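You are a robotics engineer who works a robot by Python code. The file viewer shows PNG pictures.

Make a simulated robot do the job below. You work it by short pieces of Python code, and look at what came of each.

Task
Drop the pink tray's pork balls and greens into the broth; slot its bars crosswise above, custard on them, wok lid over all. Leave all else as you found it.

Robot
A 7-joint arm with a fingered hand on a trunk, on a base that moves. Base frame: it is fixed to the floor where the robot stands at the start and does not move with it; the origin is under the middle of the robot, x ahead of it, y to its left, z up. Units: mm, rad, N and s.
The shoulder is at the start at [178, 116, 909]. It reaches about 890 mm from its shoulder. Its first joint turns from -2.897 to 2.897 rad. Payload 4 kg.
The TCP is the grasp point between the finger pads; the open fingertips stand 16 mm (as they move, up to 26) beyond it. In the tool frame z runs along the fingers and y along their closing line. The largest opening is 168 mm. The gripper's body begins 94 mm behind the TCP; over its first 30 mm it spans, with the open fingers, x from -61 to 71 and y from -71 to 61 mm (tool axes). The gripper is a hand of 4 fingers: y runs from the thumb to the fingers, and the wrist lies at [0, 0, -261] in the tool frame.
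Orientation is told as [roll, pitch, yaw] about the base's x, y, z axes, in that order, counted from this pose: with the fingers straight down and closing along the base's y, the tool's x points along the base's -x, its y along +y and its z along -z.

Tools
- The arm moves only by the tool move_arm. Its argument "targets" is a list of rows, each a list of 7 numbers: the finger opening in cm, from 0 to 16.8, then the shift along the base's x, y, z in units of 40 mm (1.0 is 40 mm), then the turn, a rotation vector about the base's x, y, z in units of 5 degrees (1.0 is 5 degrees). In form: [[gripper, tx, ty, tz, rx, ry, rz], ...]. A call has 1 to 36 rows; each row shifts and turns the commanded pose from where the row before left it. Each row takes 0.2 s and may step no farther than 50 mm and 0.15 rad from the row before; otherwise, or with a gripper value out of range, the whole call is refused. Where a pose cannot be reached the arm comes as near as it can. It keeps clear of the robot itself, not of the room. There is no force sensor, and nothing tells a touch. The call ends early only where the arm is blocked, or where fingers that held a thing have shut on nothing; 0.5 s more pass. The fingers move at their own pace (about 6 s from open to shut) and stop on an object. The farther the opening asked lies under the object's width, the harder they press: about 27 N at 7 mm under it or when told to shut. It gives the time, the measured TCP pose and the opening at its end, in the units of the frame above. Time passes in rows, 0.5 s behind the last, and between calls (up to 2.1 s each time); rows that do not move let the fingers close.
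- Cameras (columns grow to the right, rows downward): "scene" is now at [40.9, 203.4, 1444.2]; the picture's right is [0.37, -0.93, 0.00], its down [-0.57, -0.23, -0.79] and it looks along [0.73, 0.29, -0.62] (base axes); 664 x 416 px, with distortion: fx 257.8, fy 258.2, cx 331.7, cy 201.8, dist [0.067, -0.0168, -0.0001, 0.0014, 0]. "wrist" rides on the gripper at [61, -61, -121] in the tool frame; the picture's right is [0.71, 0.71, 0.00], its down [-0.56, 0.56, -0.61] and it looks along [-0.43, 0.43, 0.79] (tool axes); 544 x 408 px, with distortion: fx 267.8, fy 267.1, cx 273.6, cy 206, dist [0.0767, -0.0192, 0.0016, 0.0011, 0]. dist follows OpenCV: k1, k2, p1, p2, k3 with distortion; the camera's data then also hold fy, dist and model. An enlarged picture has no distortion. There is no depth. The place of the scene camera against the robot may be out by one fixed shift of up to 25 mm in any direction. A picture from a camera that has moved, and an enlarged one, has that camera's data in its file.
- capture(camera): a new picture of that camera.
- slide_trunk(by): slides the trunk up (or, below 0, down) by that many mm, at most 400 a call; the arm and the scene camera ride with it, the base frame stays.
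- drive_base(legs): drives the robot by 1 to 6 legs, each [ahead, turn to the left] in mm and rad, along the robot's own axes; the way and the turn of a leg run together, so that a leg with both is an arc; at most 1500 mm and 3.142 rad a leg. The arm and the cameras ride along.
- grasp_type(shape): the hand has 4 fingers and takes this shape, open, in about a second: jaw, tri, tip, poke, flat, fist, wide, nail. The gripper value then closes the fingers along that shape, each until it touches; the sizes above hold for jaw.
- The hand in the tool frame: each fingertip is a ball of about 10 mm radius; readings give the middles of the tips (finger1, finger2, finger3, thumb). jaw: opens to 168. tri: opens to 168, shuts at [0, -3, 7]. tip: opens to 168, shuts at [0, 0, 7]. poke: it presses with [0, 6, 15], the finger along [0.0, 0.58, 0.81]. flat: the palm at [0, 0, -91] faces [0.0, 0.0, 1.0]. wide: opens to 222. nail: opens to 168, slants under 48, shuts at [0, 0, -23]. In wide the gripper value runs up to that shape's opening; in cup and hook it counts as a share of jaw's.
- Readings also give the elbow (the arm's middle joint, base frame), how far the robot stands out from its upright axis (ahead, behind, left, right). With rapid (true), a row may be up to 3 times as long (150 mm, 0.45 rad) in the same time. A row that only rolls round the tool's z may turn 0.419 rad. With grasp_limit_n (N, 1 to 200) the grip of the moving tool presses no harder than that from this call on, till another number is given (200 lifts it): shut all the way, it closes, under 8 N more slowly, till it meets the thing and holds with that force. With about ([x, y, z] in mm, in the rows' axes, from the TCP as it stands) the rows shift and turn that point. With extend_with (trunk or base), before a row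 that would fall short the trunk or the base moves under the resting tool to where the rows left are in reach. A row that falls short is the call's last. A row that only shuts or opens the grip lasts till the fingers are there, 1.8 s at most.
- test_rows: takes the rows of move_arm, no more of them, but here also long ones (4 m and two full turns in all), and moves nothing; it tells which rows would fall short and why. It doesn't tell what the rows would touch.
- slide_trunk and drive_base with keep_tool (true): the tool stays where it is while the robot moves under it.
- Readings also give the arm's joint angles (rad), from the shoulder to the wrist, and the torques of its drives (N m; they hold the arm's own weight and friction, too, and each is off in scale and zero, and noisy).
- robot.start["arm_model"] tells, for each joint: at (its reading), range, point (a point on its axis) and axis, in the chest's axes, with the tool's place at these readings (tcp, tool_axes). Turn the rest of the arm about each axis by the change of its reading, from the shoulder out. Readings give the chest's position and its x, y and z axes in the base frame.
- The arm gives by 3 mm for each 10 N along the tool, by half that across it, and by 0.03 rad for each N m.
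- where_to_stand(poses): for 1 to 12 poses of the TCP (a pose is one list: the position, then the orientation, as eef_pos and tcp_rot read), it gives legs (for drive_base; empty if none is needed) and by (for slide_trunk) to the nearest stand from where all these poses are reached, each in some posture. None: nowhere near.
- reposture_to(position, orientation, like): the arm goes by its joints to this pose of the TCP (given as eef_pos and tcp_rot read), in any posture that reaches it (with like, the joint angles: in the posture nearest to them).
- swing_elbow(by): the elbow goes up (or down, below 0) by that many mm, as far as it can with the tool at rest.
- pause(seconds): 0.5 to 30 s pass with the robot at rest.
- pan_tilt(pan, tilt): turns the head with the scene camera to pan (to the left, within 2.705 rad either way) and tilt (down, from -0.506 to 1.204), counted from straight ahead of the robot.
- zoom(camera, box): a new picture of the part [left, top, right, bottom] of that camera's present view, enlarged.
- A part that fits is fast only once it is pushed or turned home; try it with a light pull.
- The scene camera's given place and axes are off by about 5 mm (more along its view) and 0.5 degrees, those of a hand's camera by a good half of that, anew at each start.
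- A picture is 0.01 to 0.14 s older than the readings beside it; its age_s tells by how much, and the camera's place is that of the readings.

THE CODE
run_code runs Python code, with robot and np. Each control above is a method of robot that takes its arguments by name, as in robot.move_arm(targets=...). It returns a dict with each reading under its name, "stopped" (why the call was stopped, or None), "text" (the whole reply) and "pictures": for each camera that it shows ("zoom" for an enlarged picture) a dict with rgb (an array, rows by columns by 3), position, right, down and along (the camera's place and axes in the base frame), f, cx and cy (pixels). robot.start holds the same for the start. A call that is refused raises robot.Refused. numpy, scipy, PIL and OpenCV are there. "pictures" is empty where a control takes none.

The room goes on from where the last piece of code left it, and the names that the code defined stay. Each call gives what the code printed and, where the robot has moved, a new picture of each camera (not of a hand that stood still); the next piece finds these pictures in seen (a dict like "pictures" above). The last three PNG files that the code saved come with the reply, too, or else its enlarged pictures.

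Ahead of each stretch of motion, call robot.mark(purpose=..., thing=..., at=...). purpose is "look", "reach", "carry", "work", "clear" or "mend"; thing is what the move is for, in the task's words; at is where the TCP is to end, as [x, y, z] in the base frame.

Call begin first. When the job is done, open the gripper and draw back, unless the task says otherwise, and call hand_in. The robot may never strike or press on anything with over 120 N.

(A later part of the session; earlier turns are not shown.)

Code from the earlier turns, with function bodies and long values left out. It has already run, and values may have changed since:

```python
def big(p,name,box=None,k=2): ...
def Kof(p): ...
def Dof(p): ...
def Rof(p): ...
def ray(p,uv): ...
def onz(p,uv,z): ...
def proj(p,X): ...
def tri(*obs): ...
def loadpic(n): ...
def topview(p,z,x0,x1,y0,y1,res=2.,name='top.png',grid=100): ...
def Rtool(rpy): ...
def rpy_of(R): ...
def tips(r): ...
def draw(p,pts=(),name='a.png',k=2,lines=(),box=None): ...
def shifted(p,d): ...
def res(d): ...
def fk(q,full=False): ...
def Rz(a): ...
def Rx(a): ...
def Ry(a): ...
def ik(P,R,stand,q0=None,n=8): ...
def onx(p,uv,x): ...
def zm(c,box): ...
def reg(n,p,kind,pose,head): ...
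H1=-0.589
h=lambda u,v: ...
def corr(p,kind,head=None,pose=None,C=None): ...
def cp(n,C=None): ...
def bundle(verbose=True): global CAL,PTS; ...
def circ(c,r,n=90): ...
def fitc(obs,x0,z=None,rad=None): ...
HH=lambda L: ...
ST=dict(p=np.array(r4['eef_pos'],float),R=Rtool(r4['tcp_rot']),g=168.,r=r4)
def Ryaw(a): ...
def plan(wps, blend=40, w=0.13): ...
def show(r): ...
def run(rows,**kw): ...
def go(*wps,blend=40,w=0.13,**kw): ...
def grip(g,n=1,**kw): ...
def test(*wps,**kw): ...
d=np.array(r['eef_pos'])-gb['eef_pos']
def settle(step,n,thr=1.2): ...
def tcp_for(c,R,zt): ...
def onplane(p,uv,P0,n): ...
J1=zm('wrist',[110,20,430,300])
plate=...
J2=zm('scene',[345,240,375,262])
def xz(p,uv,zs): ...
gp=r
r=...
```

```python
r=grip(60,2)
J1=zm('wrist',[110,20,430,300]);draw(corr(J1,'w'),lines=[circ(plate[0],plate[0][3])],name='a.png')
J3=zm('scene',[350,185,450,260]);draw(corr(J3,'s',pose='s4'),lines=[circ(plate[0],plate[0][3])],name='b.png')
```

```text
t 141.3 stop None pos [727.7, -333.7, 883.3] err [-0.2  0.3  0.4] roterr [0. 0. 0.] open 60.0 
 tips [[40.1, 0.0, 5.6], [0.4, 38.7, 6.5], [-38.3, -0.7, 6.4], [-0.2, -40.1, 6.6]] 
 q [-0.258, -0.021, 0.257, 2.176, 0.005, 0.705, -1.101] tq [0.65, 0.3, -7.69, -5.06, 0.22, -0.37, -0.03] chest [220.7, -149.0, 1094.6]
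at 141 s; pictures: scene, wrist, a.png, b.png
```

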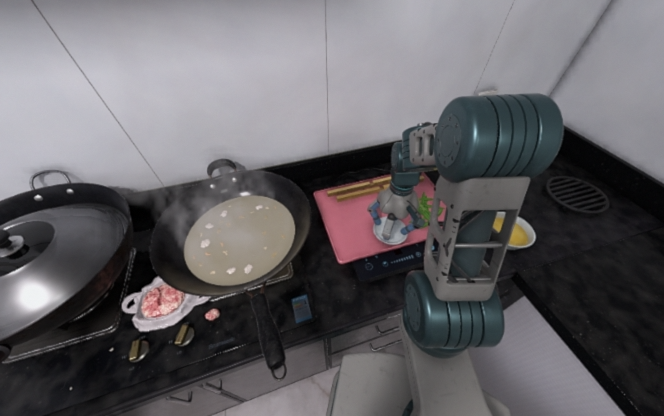

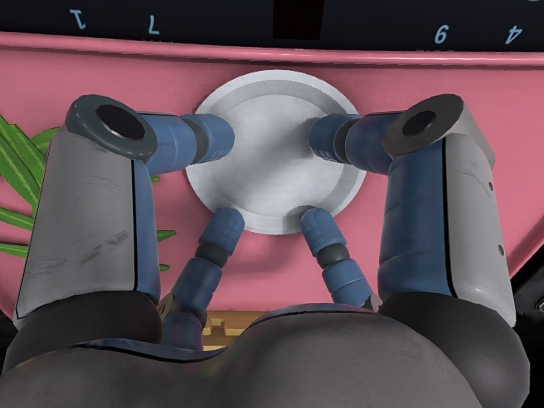

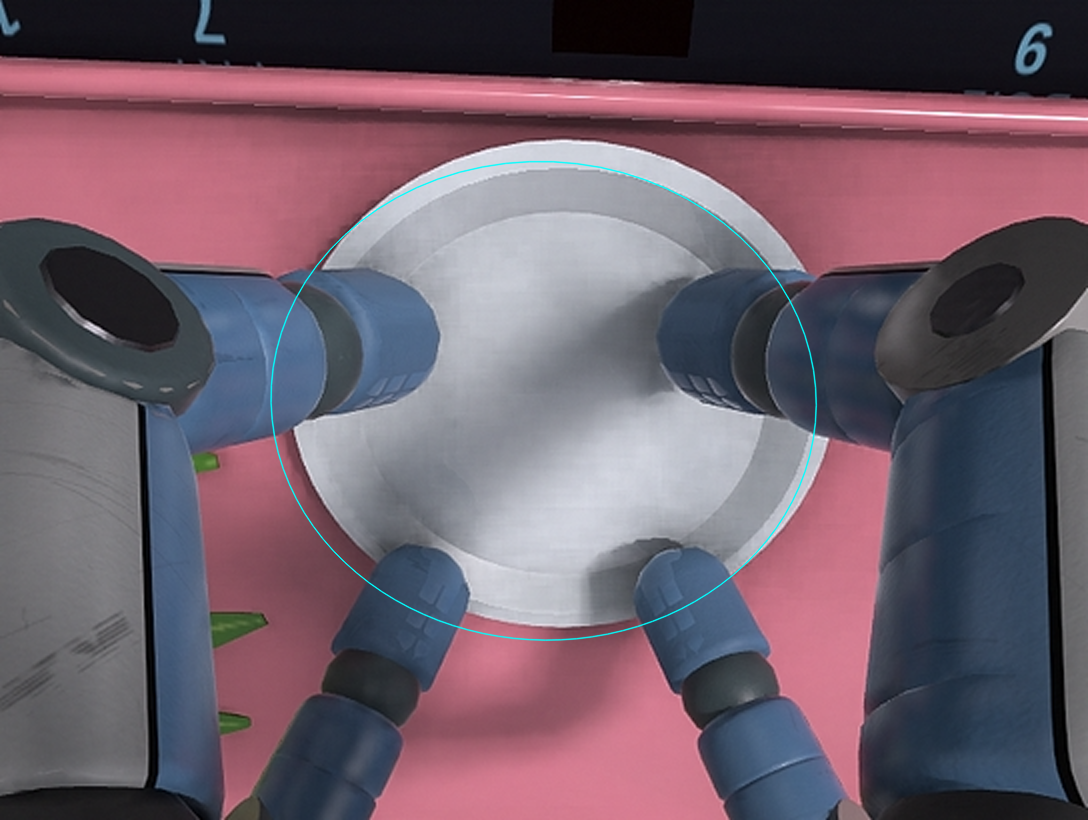

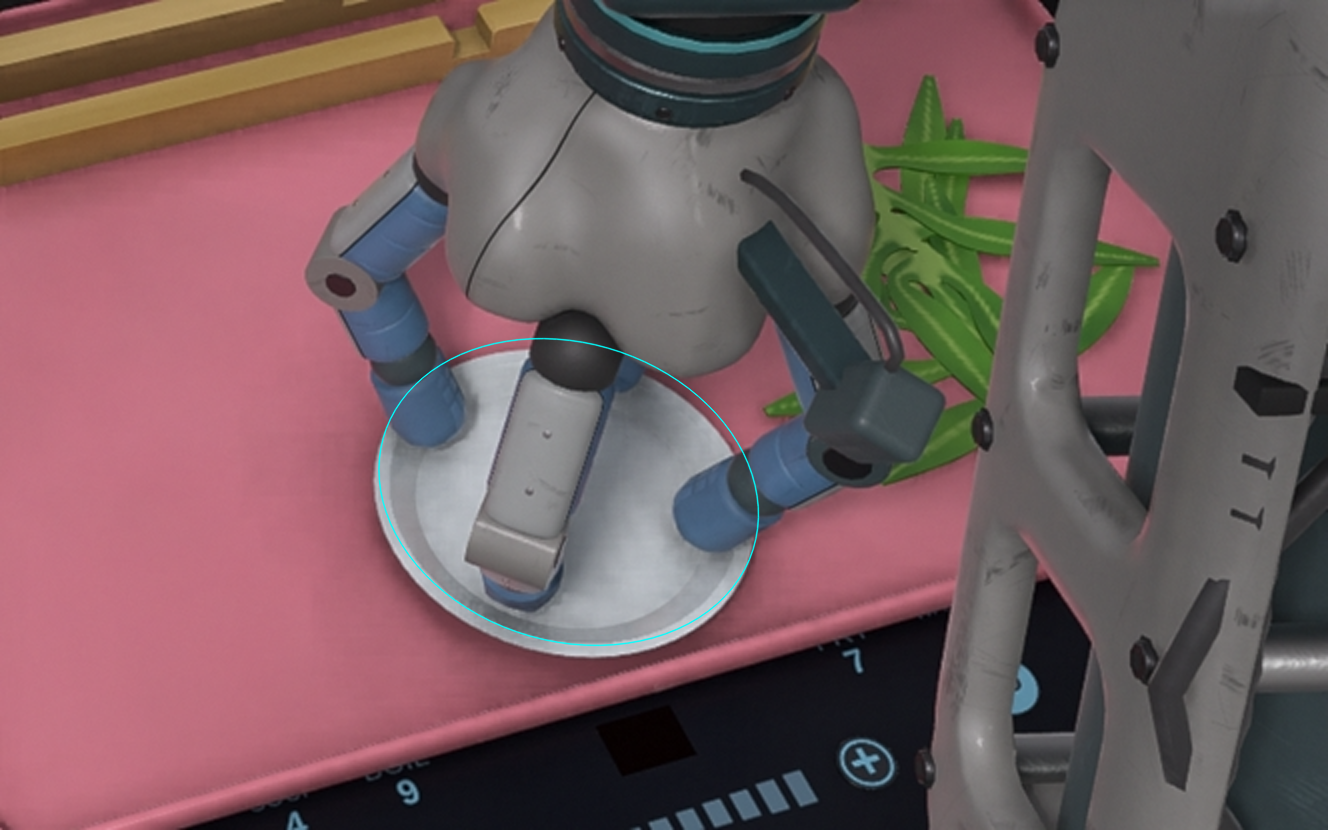

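```python
r=run([[5.5,-2/40,1.5/40,1/40,0,0,0],[5.5,-2/40,1.5/40,0,0,0,0],[5.5,0,0,-2.5/40,0,0,0],[5.5,0,0,-2/40,0,0,0]])
r=go(((775,-277,ST['p'][2]),None,55,9))
d=np.array(r['eef_pos'])
J1=zm('wrist',[110,20,430,300]);draw(corr(J1,'w'),lines=[circ((d[0],d[1],867),52)],name='a.png')
```

```text
t 142.3 stop None pos [723.8, -332.3, 879.7] err [-0.1 -1.3  0.3] roterr [ 0.08 -0.08  0.  ] open 55.8 
 tips [[36.5, -0.6, 6.3], [-0.4, 37.1, 5.0], [-36.5, 0.4, 5.3], [0.2, -37.2, 5.8]] 
 q [-0.262, -0.023, 0.253, 2.196, 0.005, 0.691, -1.096] tq [0.75, 0.05, -7.76, -5.07, 0.01, 0.1, -0.06] chest [221.0, -149.2, 1094.6]
t 145.0 stop None pos [774.6, -277.3, 880.8] err [-0.4 -0.3  1.4] roterr [ 0.08 -0.08  0.  ] open 55.1 
 tips [[37.0, -0.3, 7.0], [-0.1, 36.2, 7.0], [-36.5, 0.4, 5.3], [0.2, -37.2, 5.8]] 
 q [-0.368, -0.054, 0.36, 2.037, 0.003, 0.744, -0.956] tq [-0.73, -0.61, -8.05, -5.12, -0.35, -0.32, -0.04] chest [220.6, -149.2, 1094.6]
at 145 s; pictures: scene, wrist, a.png
```

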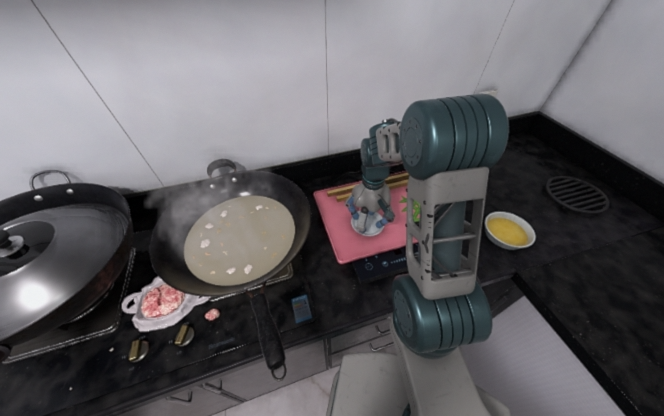

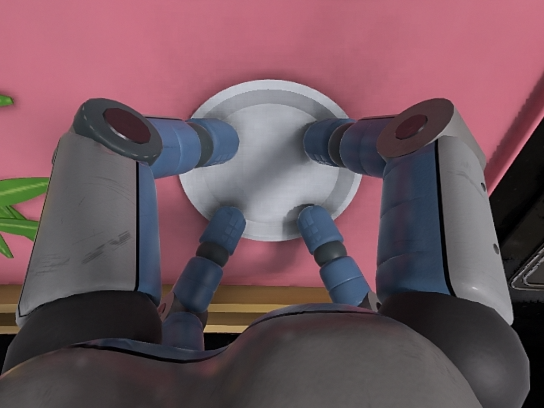

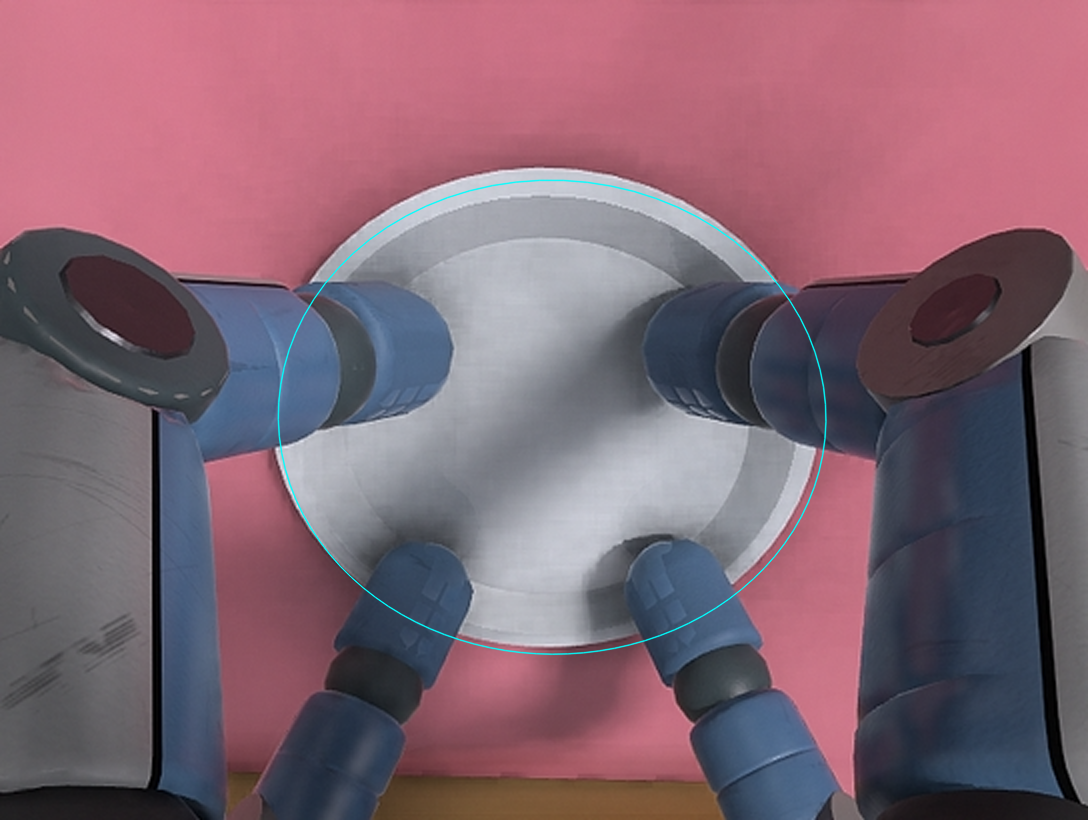

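```python
r=go(((829,-216,ST['p'][2]),None,55,10))
robot.mark(purpose="reach", thing="front bar", at=[886,-340,875])
RF=Ryaw(-46.5)
r=go(((829,-218,905),None,None,14),((850,-270,925),RF,33,22),((890,-340,920),RF,33,22),((890,-340,900),RF,33,10),blend=18)
K1=zm('wrist',[130,60,430,300]);reg('K1',K1,'w','w18',H1)
def barpts(c,ang,z0=856.8,L=328.,W=11.5,Ht=18.,flip=False,nw=13.):
    R=Rz(ang);f=lambda a,b,z:np.array([c[0],c[1],z0])+R@np.array([a,b,(Ht-z) if flip else z])
    Ls=[]
    for b in(-W/2,W/2): Ls.append(np.array([f(a,b,z) for a,z in[(-L/2,0),(L/2,0),(L/2,Ht),(nw/2,Ht),(nw/2,Ht/2),(-nw/2,Ht/2),(-nw/2,Ht),(-L/2,Ht),(-L/2,0)]]))
    return Ls
FB=((892.6,-385.0),88.5);BB=((926.4,-362.3),88.3)
draw(cp('K1'),list(tips(r)*[1,1,0]+[0,0,874.8]),lines=barpts(*FB)+barpts(*BB),name='a.png')
K2=zm('scene',[310,140,450,240]);draw(corr(K2,'s',pose='s4'),tips(r),lines=[circ((827,-217,867),52)],name='b.png');print(tips(r))
```

```text
t 147.5 stop None pos [827.3, -214.6, 879.6] err [-1.7  1.4  0.2] roterr [ 0.08 -0.08  0.  ] open 55.6 
 tips [[36.7, -0.2, 6.0], [0.6, 36.9, 7.8], [-36.5, 0.4, 5.3], [0.2, -37.2, 5.8]] 
 q [-0.475, -0.084, 0.499, 1.81, 0.005, 0.833, -0.824] tq [0.05, -0.35, -10.11, -5.33, -0.15, -0.36, -0.04] chest [220.7, -149.2, 1094.6]
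t 150.3 stop None pos [889.4, -339.2, 899.6] err [-0.6  0.8 -0.4] roterr [-0.21 -0.12  0.09] open 33.8 
 tips [[25.8, -0.5, 7.2], [0.1, 26.3, 5.5], [-25.6, -0.1, 6.5], [-0.3, -25.2, 5.8]] 
 q [-0.325, -0.024, 0.735, 1.328, 0.009, 1.075, -1.009] tq [0.61, 0.12, -12.73, -6.06, 0.13, -0.04, -0.07] chest [221.0, -149.1, 1094.6]
[[ 871.264 -320.884  892.297]
 [ 908.391 -321.014  894.073]
 [ 906.992 -357.834  893.203]
 [ 871.367 -356.813  893.826]]
at 150 s; pictures: scene, wrist, a.png, b.png
```

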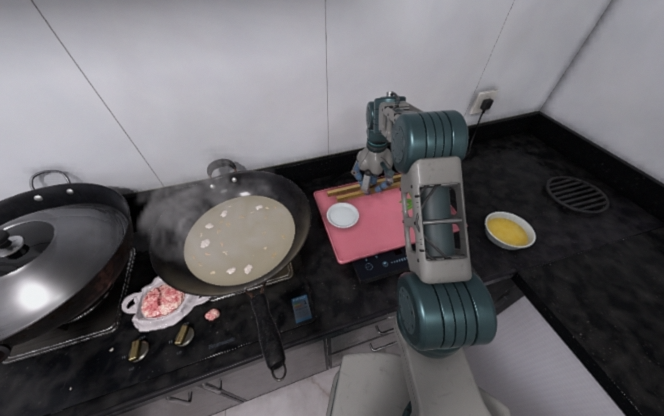

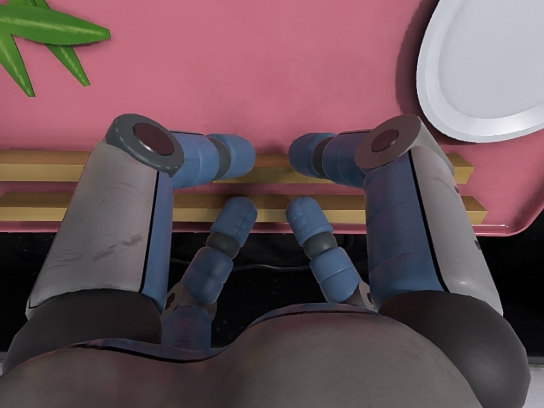

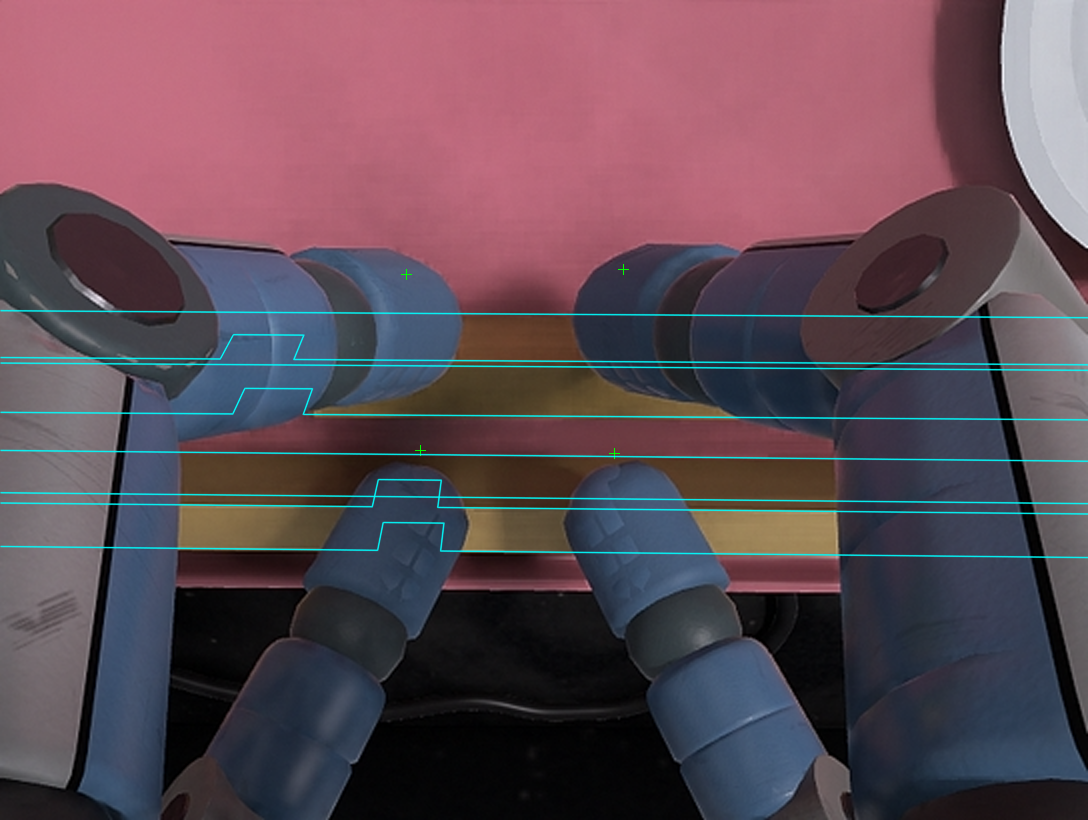

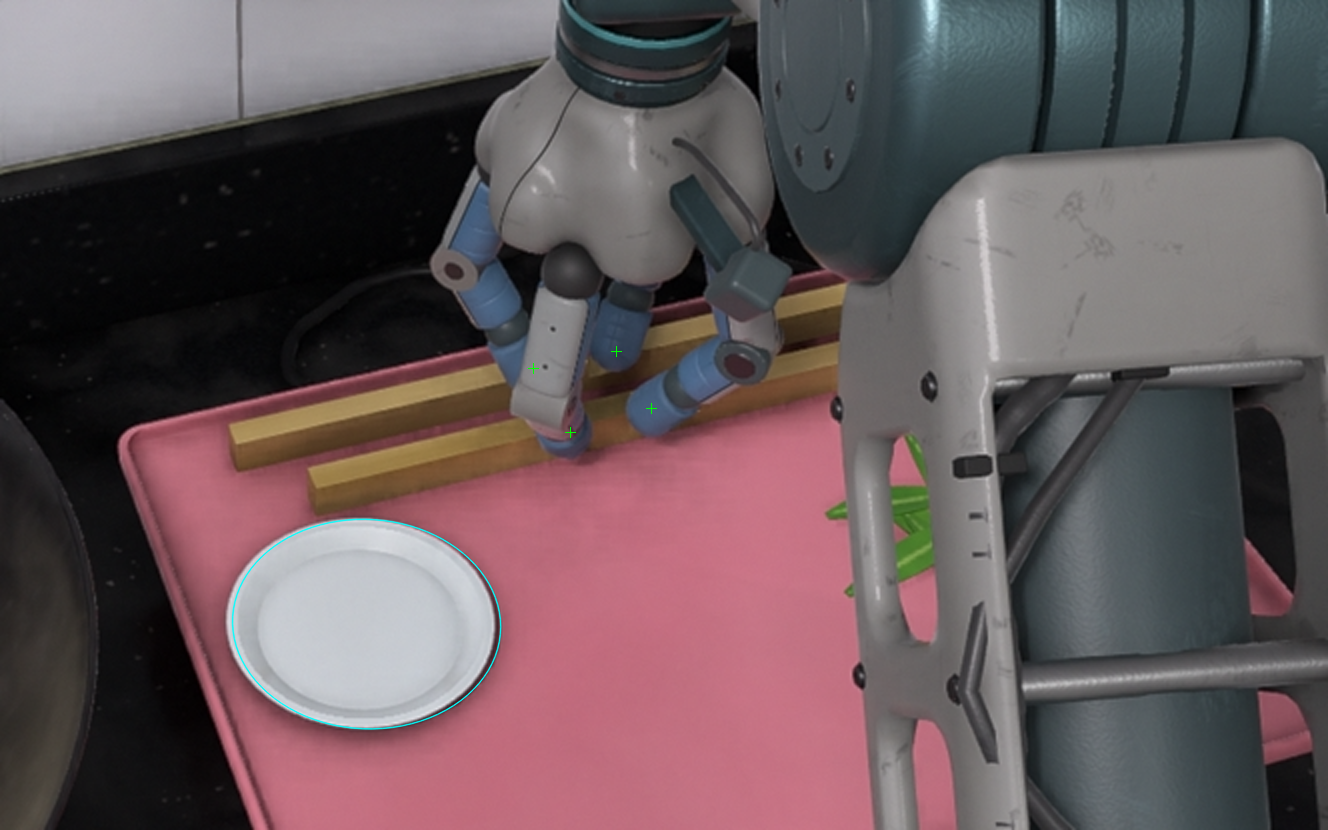

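```python
r=go(((890.8,-340,884),None,None,7),((885,-340,875.5),None,None,2.5),blend=0)
print(tips(r))
K1=zm('wrist',[130,60,430,300]);big(K1,'a.png')
if r['eef_pos'][2]<877.5:
    r=grip(0,2,grasp_limit_n=18);print(tips(r))
    K1=zm('wrist',[130,60,430,300]);big(K1,'b.png')
K2=zm('scene',[310,140,450,240]);big(K2,'c.png')
```

```text
t 152.6 stop None pos [885.6, -340.8, 875.7] err [ 0.6 -0.8  0.2] roterr [-0.21 -0.12  0.09] open 33.8 
 tips [[25.8, -0.5, 7.2], [0.1, 26.3, 5.5], [-25.6, 0.2, 7.1], [-0.3, -25.2, 5.8]] 
 q [-0.319, -0.028, 0.756, 1.381, 0.007, 1.002, -1.009] tq [0.11, -0.1, -12.46, -5.68, 0.07, 0.15, -0.01] chest [221.0, -149.1, 1094.6]
[[ 867.464 -322.484  868.397]
 [ 904.591 -322.614  870.173]
 [ 903.41  -359.229  868.702]
 [ 867.567 -358.413  869.926]]
t 154.0 stop None pos [885.6, -340.7, 875.3] err [ 0.6 -0.7 -0.2] roterr [-0.21 -0.12  0.09] open 21.9 
 tips [[18.2, 0.4, 5.4], [-0.3, 17.8, 5.7], [-17.6, -0.3, 5.8], [0.1, -16.9, 5.1]] 
 q [-0.319, -0.028, 0.757, 1.379, 0.007, 1.002, -1.009] tq [0.38, 0.13, -12.58, -6.28, 0.0, 0.07, -0.01] chest [221.0, -149.1, 1094.6]
[[ 873.352 -327.262  869.827]
 [ 898.711 -328.665  869.583]
 [ 897.53  -353.675  869.571]
 [ 873.301 -352.298  870.217]]
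at 154 s; pictures: scene, wrist, a.png, b.png, c.png
```

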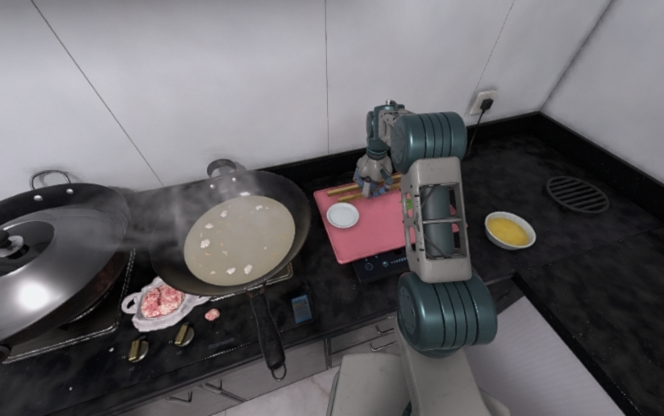

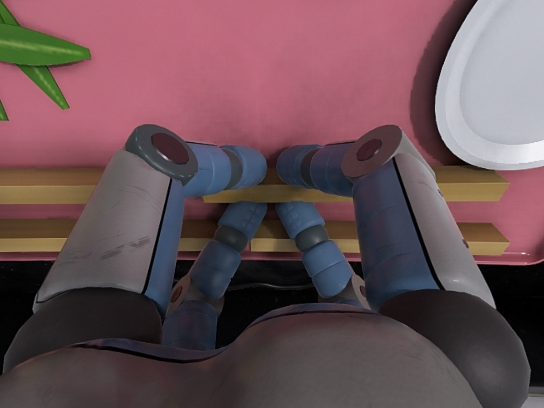

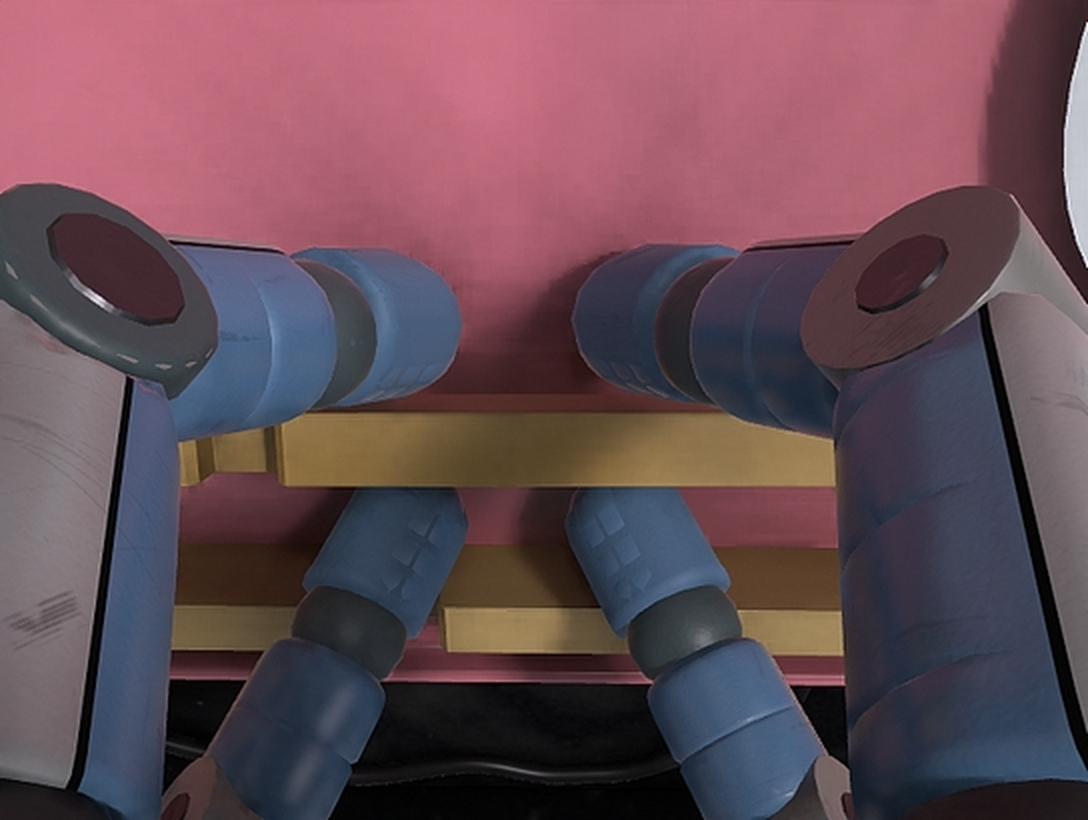

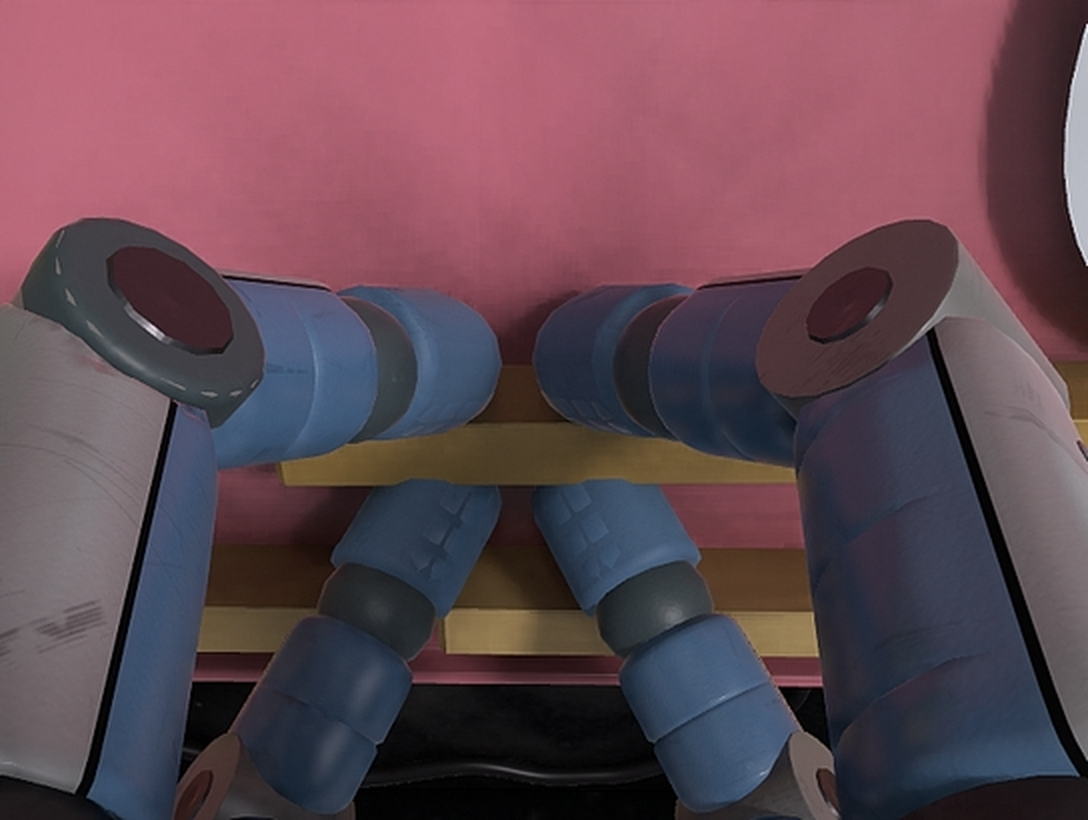

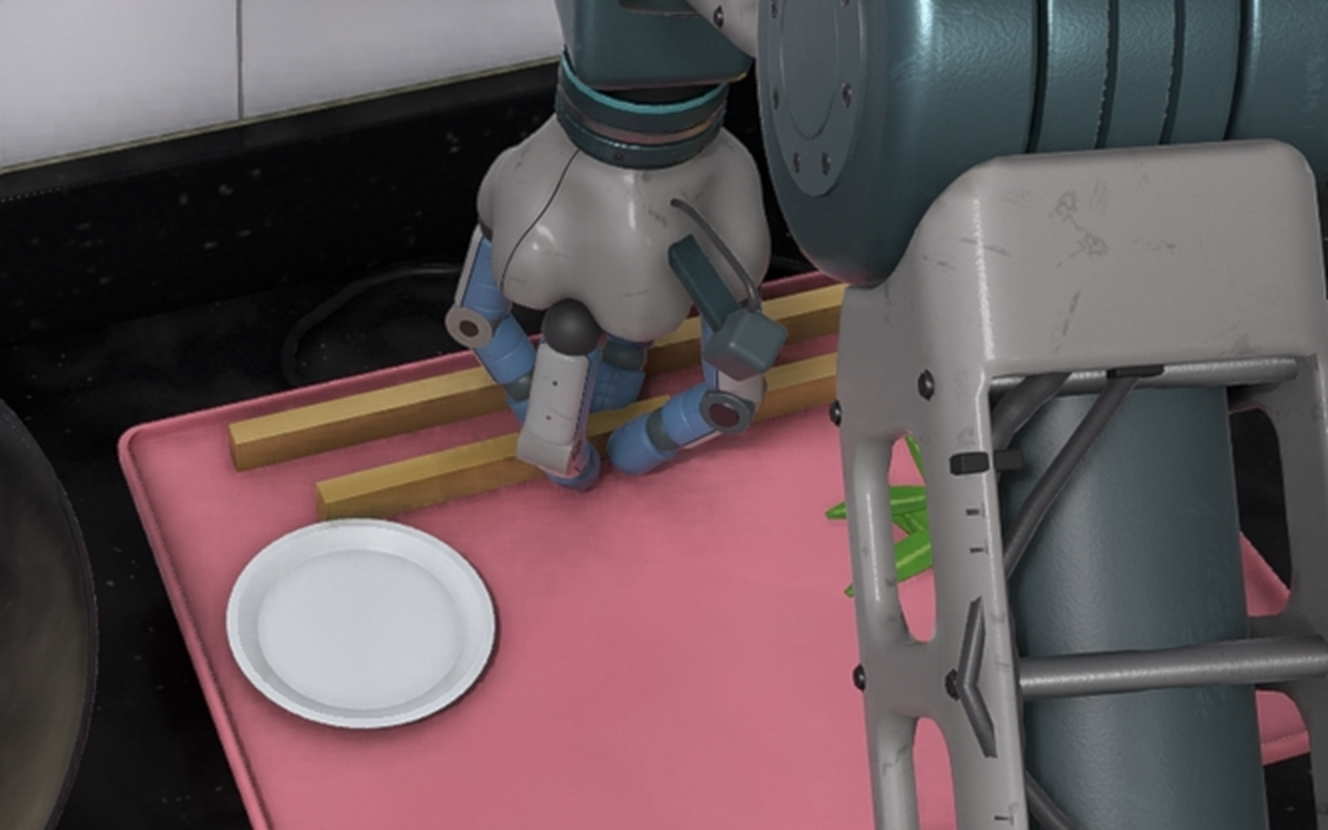

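```python
def barpose(end,ang,z):
    u=np.array([np.cos(np.radians(ang)),np.sin(np.radians(ang))]);p=np.array(end)+208.3*u
    return (p[0],p[1],z),Ryaw(-46.5+ang-88.5)
robot.mark(purpose="carry", thing="front bar as a scraper for the greens", at=[825,-368,875])
r=go(((885,-340,896),None,None,8))
K2=zm('scene',[310,140,450,240]);K1=robot.capture(camera='wrist')['pictures']['wrist']
M=barpts((884.4,-385),88.5,z0=856.8+r['eef_pos'][2]-875.3)
draw(corr(K2,'s',pose='s4'),lines=M,name='b.png');draw(corr(K1,'w'),lines=[np.concatenate([np.linspace(L[i],L[i+1],20) for i in range(len(L)-1)]) for L in M],name='a.png')
```

```text
t 155.3 stop None pos [886.4, -340.0, 895.8] err [ 1.4  0.  -0.2] roterr [-0.21 -0.12  0.09] open 21.8 
 tips [[18.2, 0.4, 5.4], [-0.3, 17.8, 5.7], [-17.6, -0.3, 5.8], [0.1, -16.9, 5.1]] 
 q [-0.319, -0.028, 0.724, 1.363, 0.007, 1.051, -1.009] tq [0.22, 0.06, -12.66, -6.52, 0.05, 0.17, -0.03] chest [221.0, -149.1, 1094.6]
at 155 s; pictures: scene, wrist, b.png, a.png
```

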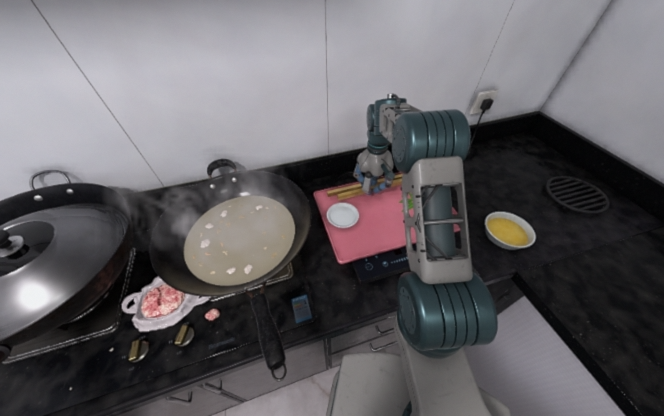

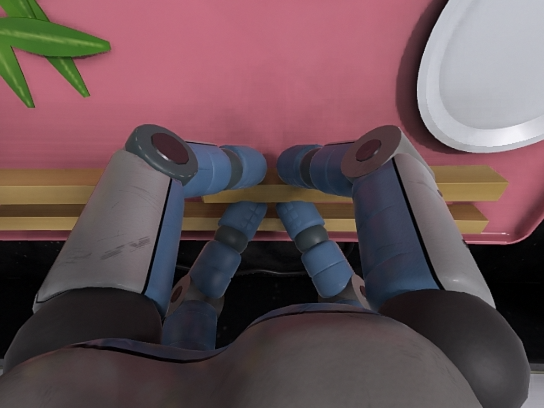

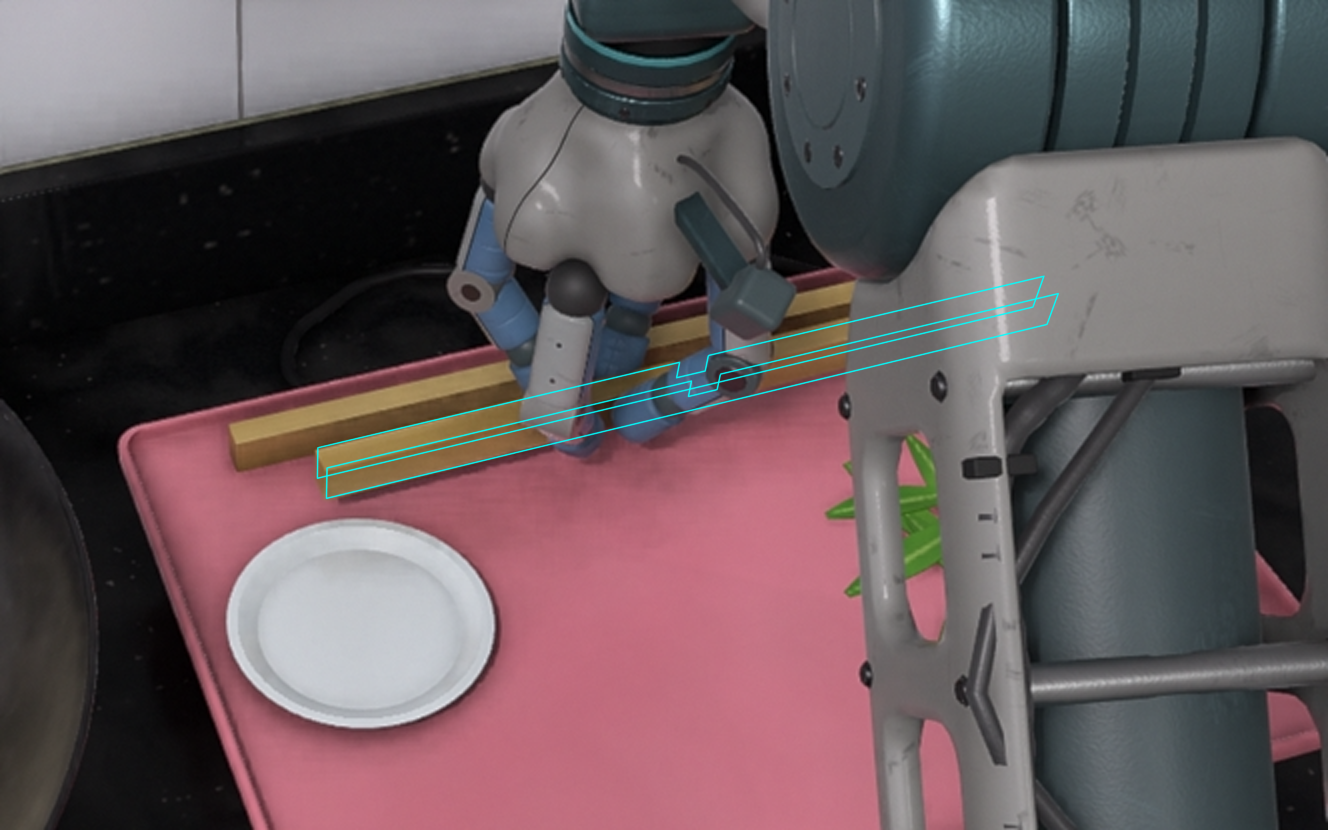

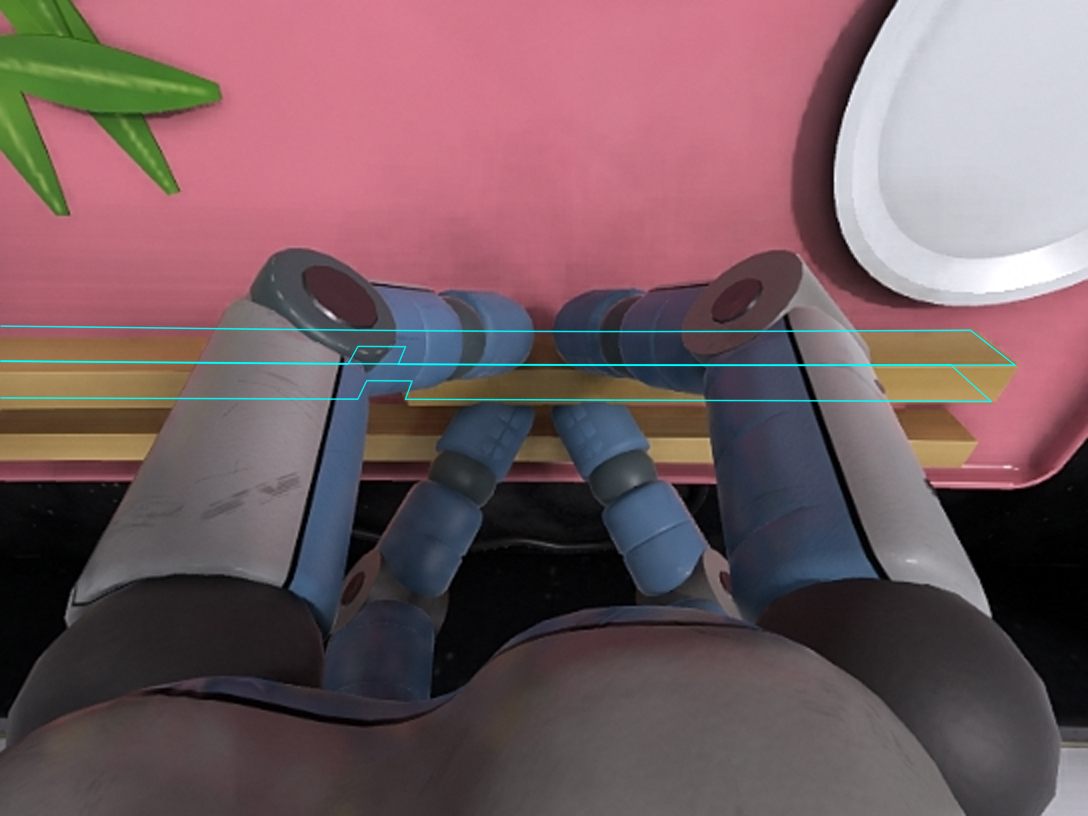

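```python
def barpose(end,ang,z,dip=0.):
    u=np.array([np.cos(np.radians(ang)),np.sin(np.radians(ang))]);p=np.array(end)+208.3*u
    return (p[0],p[1],z),Rz(ang-90)@Rx(dip)@Ryaw(-45.7)
r=go((*barpose((908.5,-557.5),114,895),None,14),(*barpose((908.5,-557.5),114,880),None,7),(*barpose((908.5,-557.5),114,875,0.3),None,3),blend=4,w=0.07)
K1=robot.capture(camera='wrist')['pictures']['wrist'];big(K1,'a.png')
K2=zm('scene',[310,140,480,260]);big(K2,'b.png')
```

```text
t 158.2 stop None pos [823.9, -367.1, 875.7] err [0.1 0.1 0.7] roterr [-0.22 -0.14  0.16] open 21.8 
 tips [[18.2, 0.4, 5.4], [-0.3, 17.8, 5.7], [-17.6, -0.3, 5.8], [0.1, -16.9, 5.1]] 
 q [-0.195, -0.099, 0.586, 1.679, -0.003, 0.876, -1.485] tq [0.25, 0.07, -11.23, -5.61, 0.1, 0.04, -0.02] chest [220.9, -149.1, 1094.6]
at 158 s; pictures: scene, wrist, a.png, b.png
```

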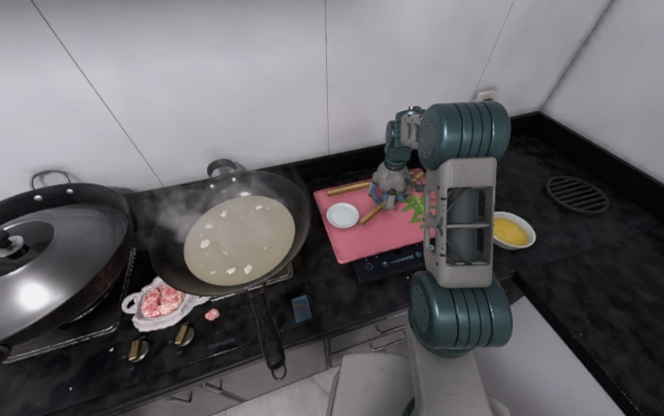

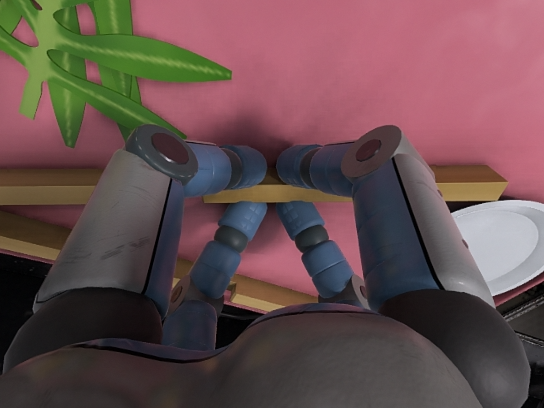

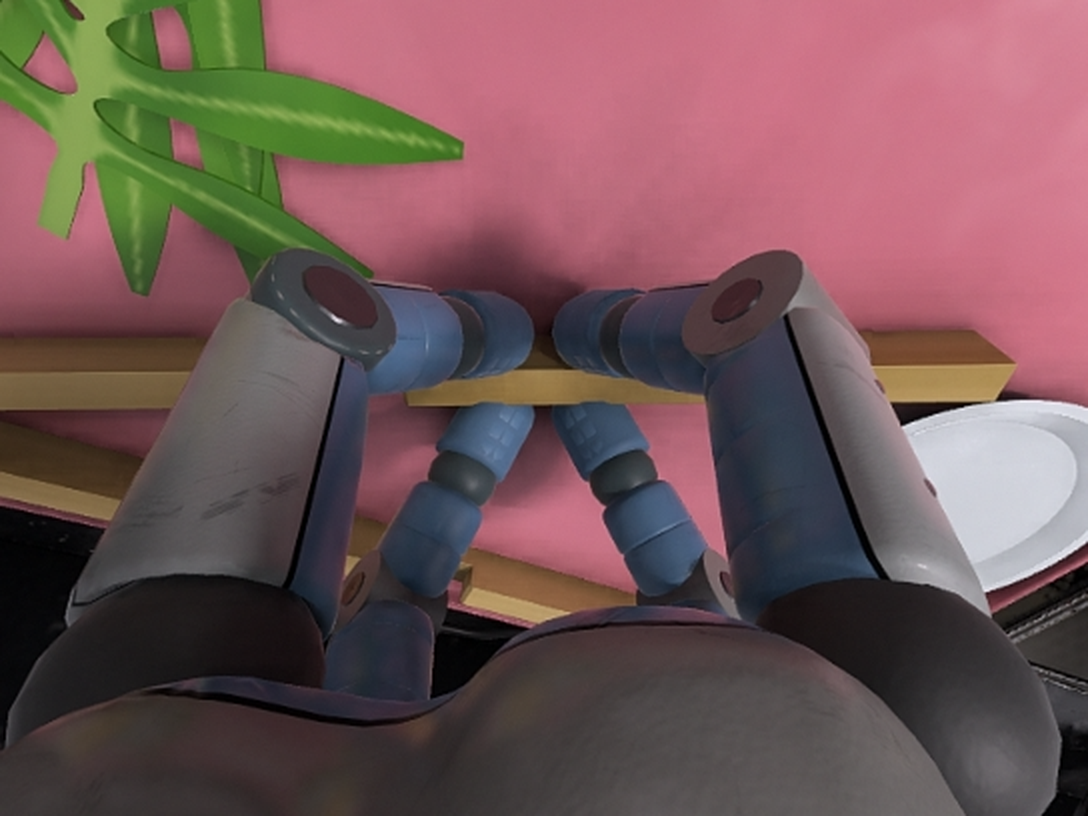

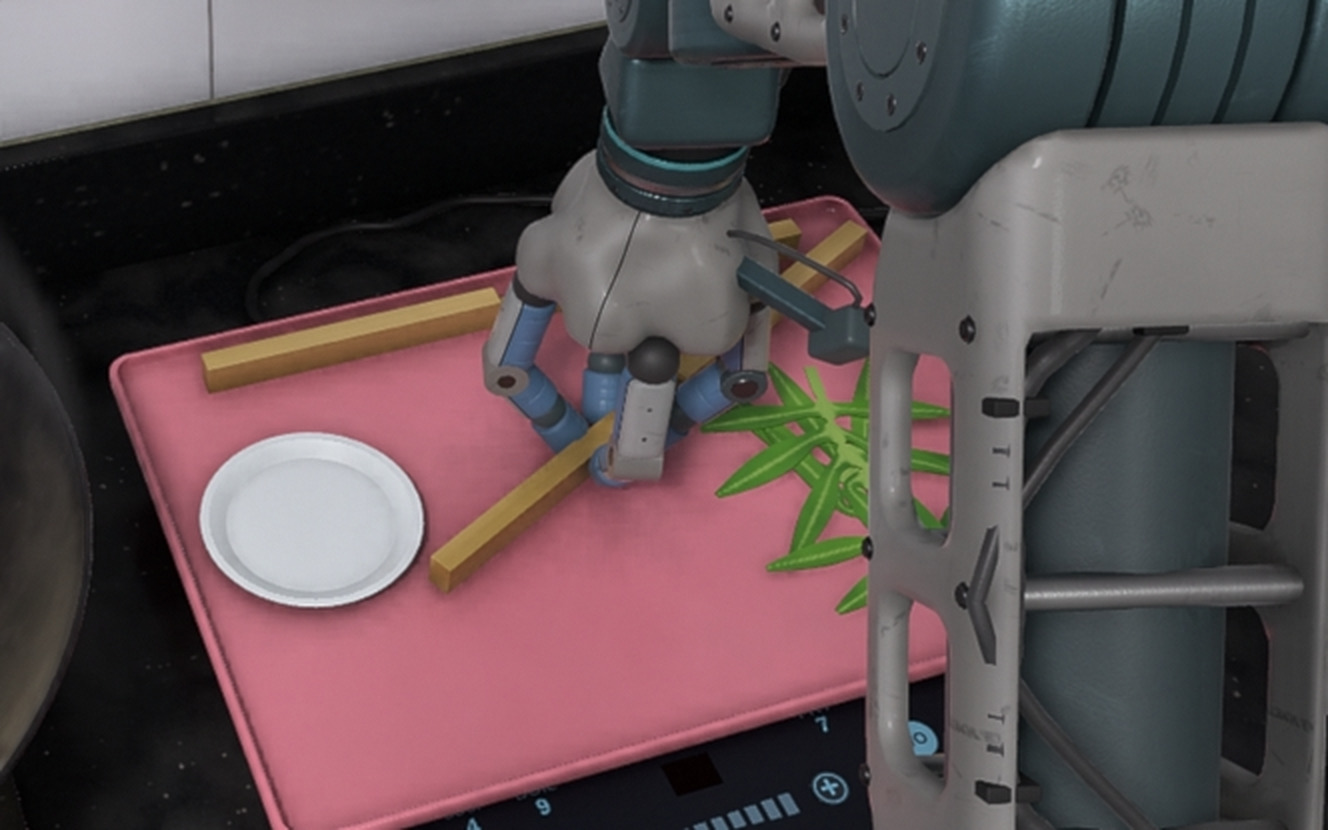

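```python
robot.mark(purpose="work", thing="greens", at=[700,-345,874])
r=go((*barpose((902,-557,),113.3,874.2,0.3),None,3),(*barpose((825,-553),101,874.2,0.3),None,7),blend=3,w=0.03)
K1=robot.capture(camera='wrist')['pictures']['wrist'];big(K1,'a.png')
K2=zm('scene',[340,160,480,260]);big(K2,'b.png')
```

```text
t 160.9 stop None pos [784.9, -348.7, 874.0] err [-0.4 -0.2 -0.2] roterr [-0.12  0.1   0.15] open 21.8 
 tips [[16.8, -0.6, 5.8], [-0.1, 16.7, 4.9], [-17.6, -0.3, 5.8], [0.1, -16.9, 5.1]] 
 q [-0.223, -0.075, 0.457, 1.901, -0.005, 0.785, -1.255] tq [0.68, 0.28, -9.24, -5.31, 0.07, 0.43, -0.01] chest [220.9, -149.1, 1094.6]
at 161 s; pictures: scene, wrist, a.png, b.png
```

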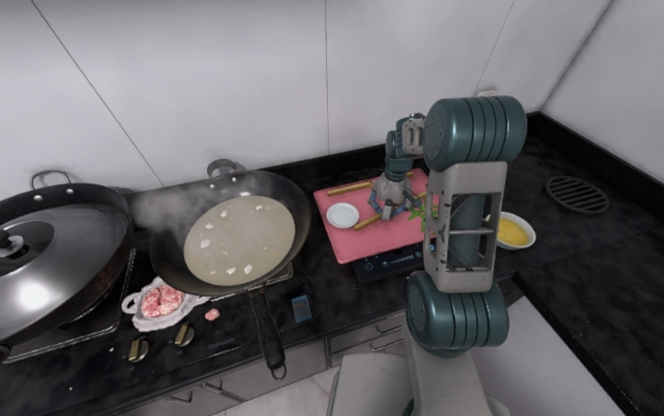

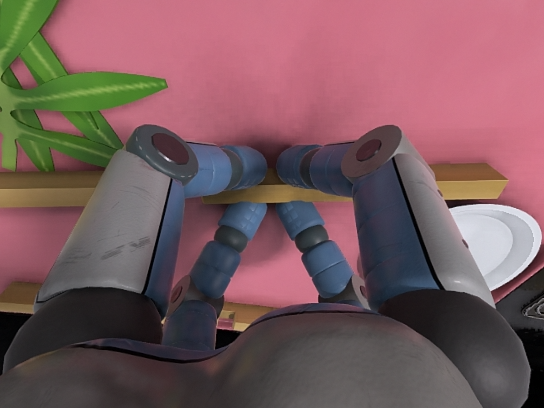

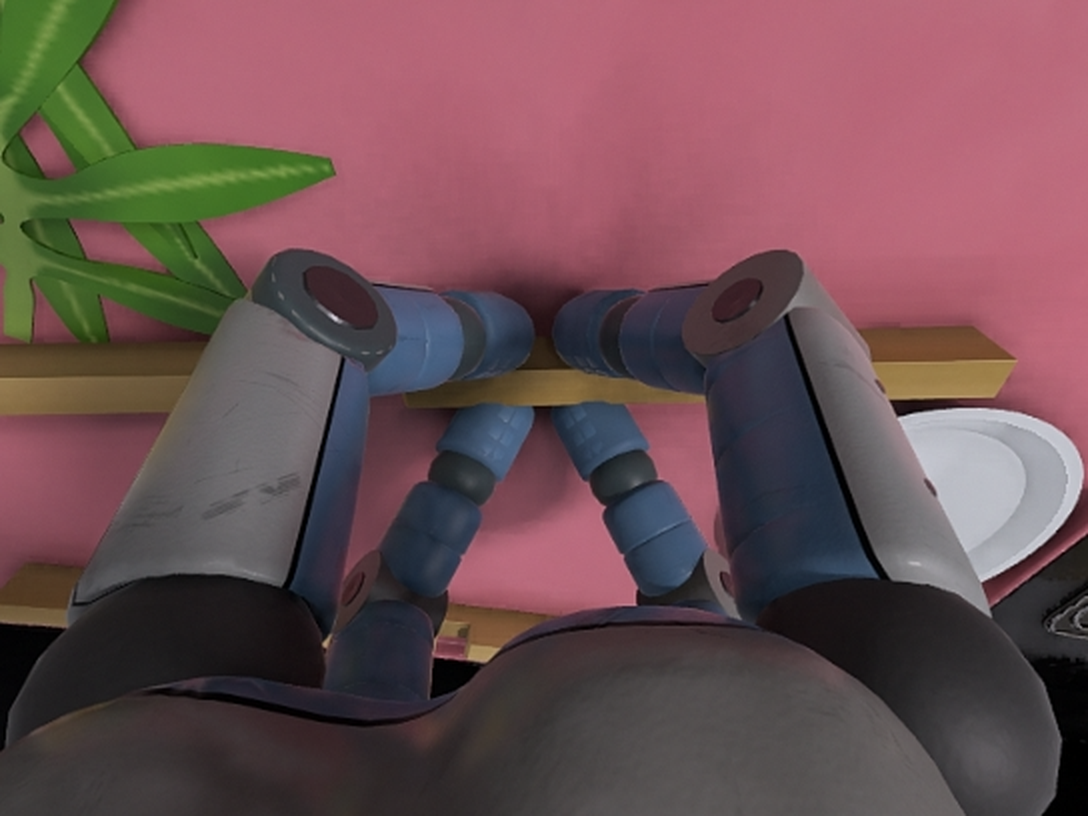

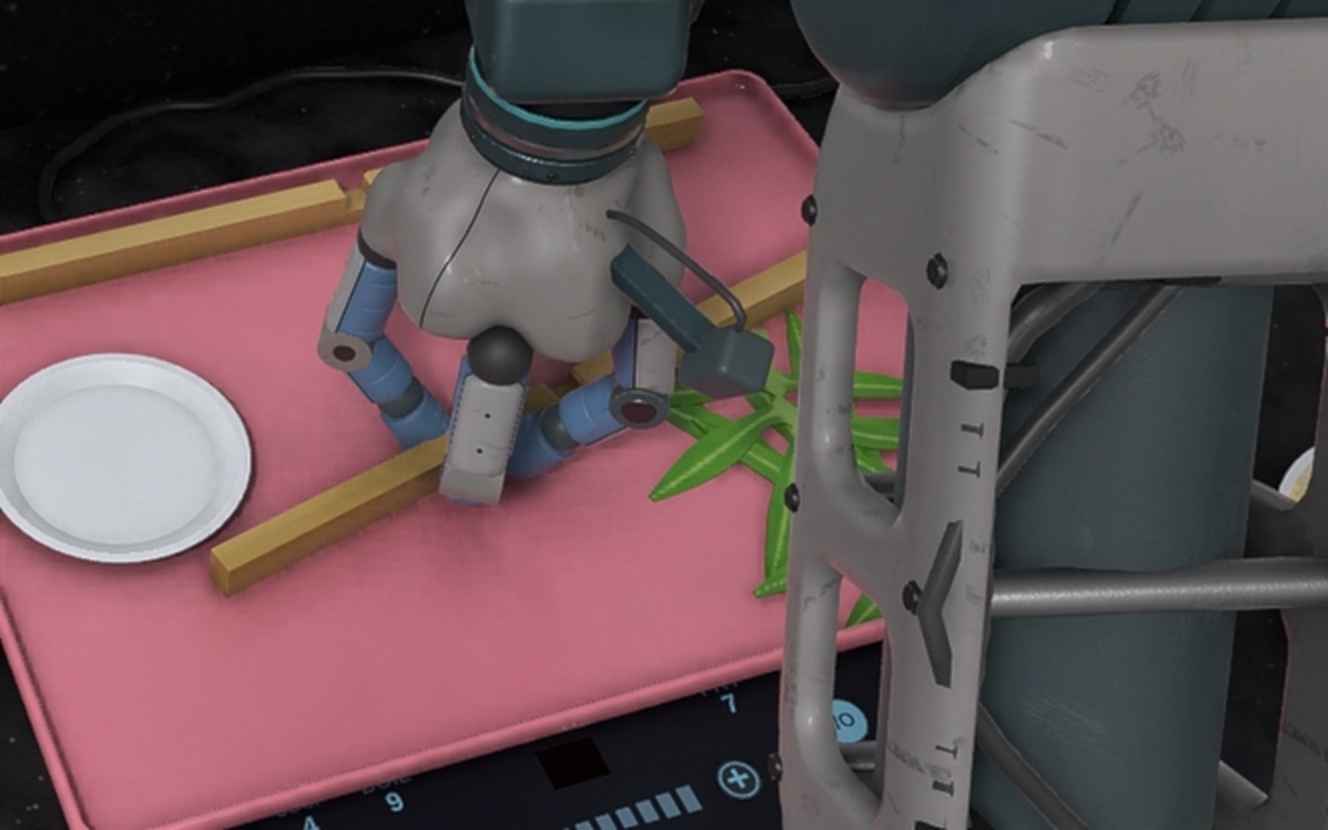

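```python
robot.mark(purpose="look", thing="greens", at=[785,-349,874])
r=robot.pan_tilt(pan=0.92,tilt=0.85);print(r['pictures']['scene']['position'])
def zat(X,half,cam='scene'):
    p=robot.capture(camera=cam)['pictures'][cam];u=proj(corr(p,cam[0]),X)[0];Hh,Ww=p['rgb'].shape[:2];hw=half;hh=half*Hh/Ww
    u=np.clip(u,[hw,hh],[Ww-hw,Hh-hh]);return zm(cam,[float(u[0]-hw),float(u[1]-hh),float(u[0]+hw),float(u[1]+hh)])
K2=zat((740,-480,860),75);big(K2,'b.png')
```

```text
Traceback (most recent call last):
  File "code63", line 3, in <module>
    r=robot.pan_tilt(pan=0.92,tilt=0.85);print(r['pictures']['scene']['position'])
                                               ~~~~~~~~~~~~~^^^^^^^^^
KeyError: 'scene'
at 162 s; pictures: scene, wrist
```

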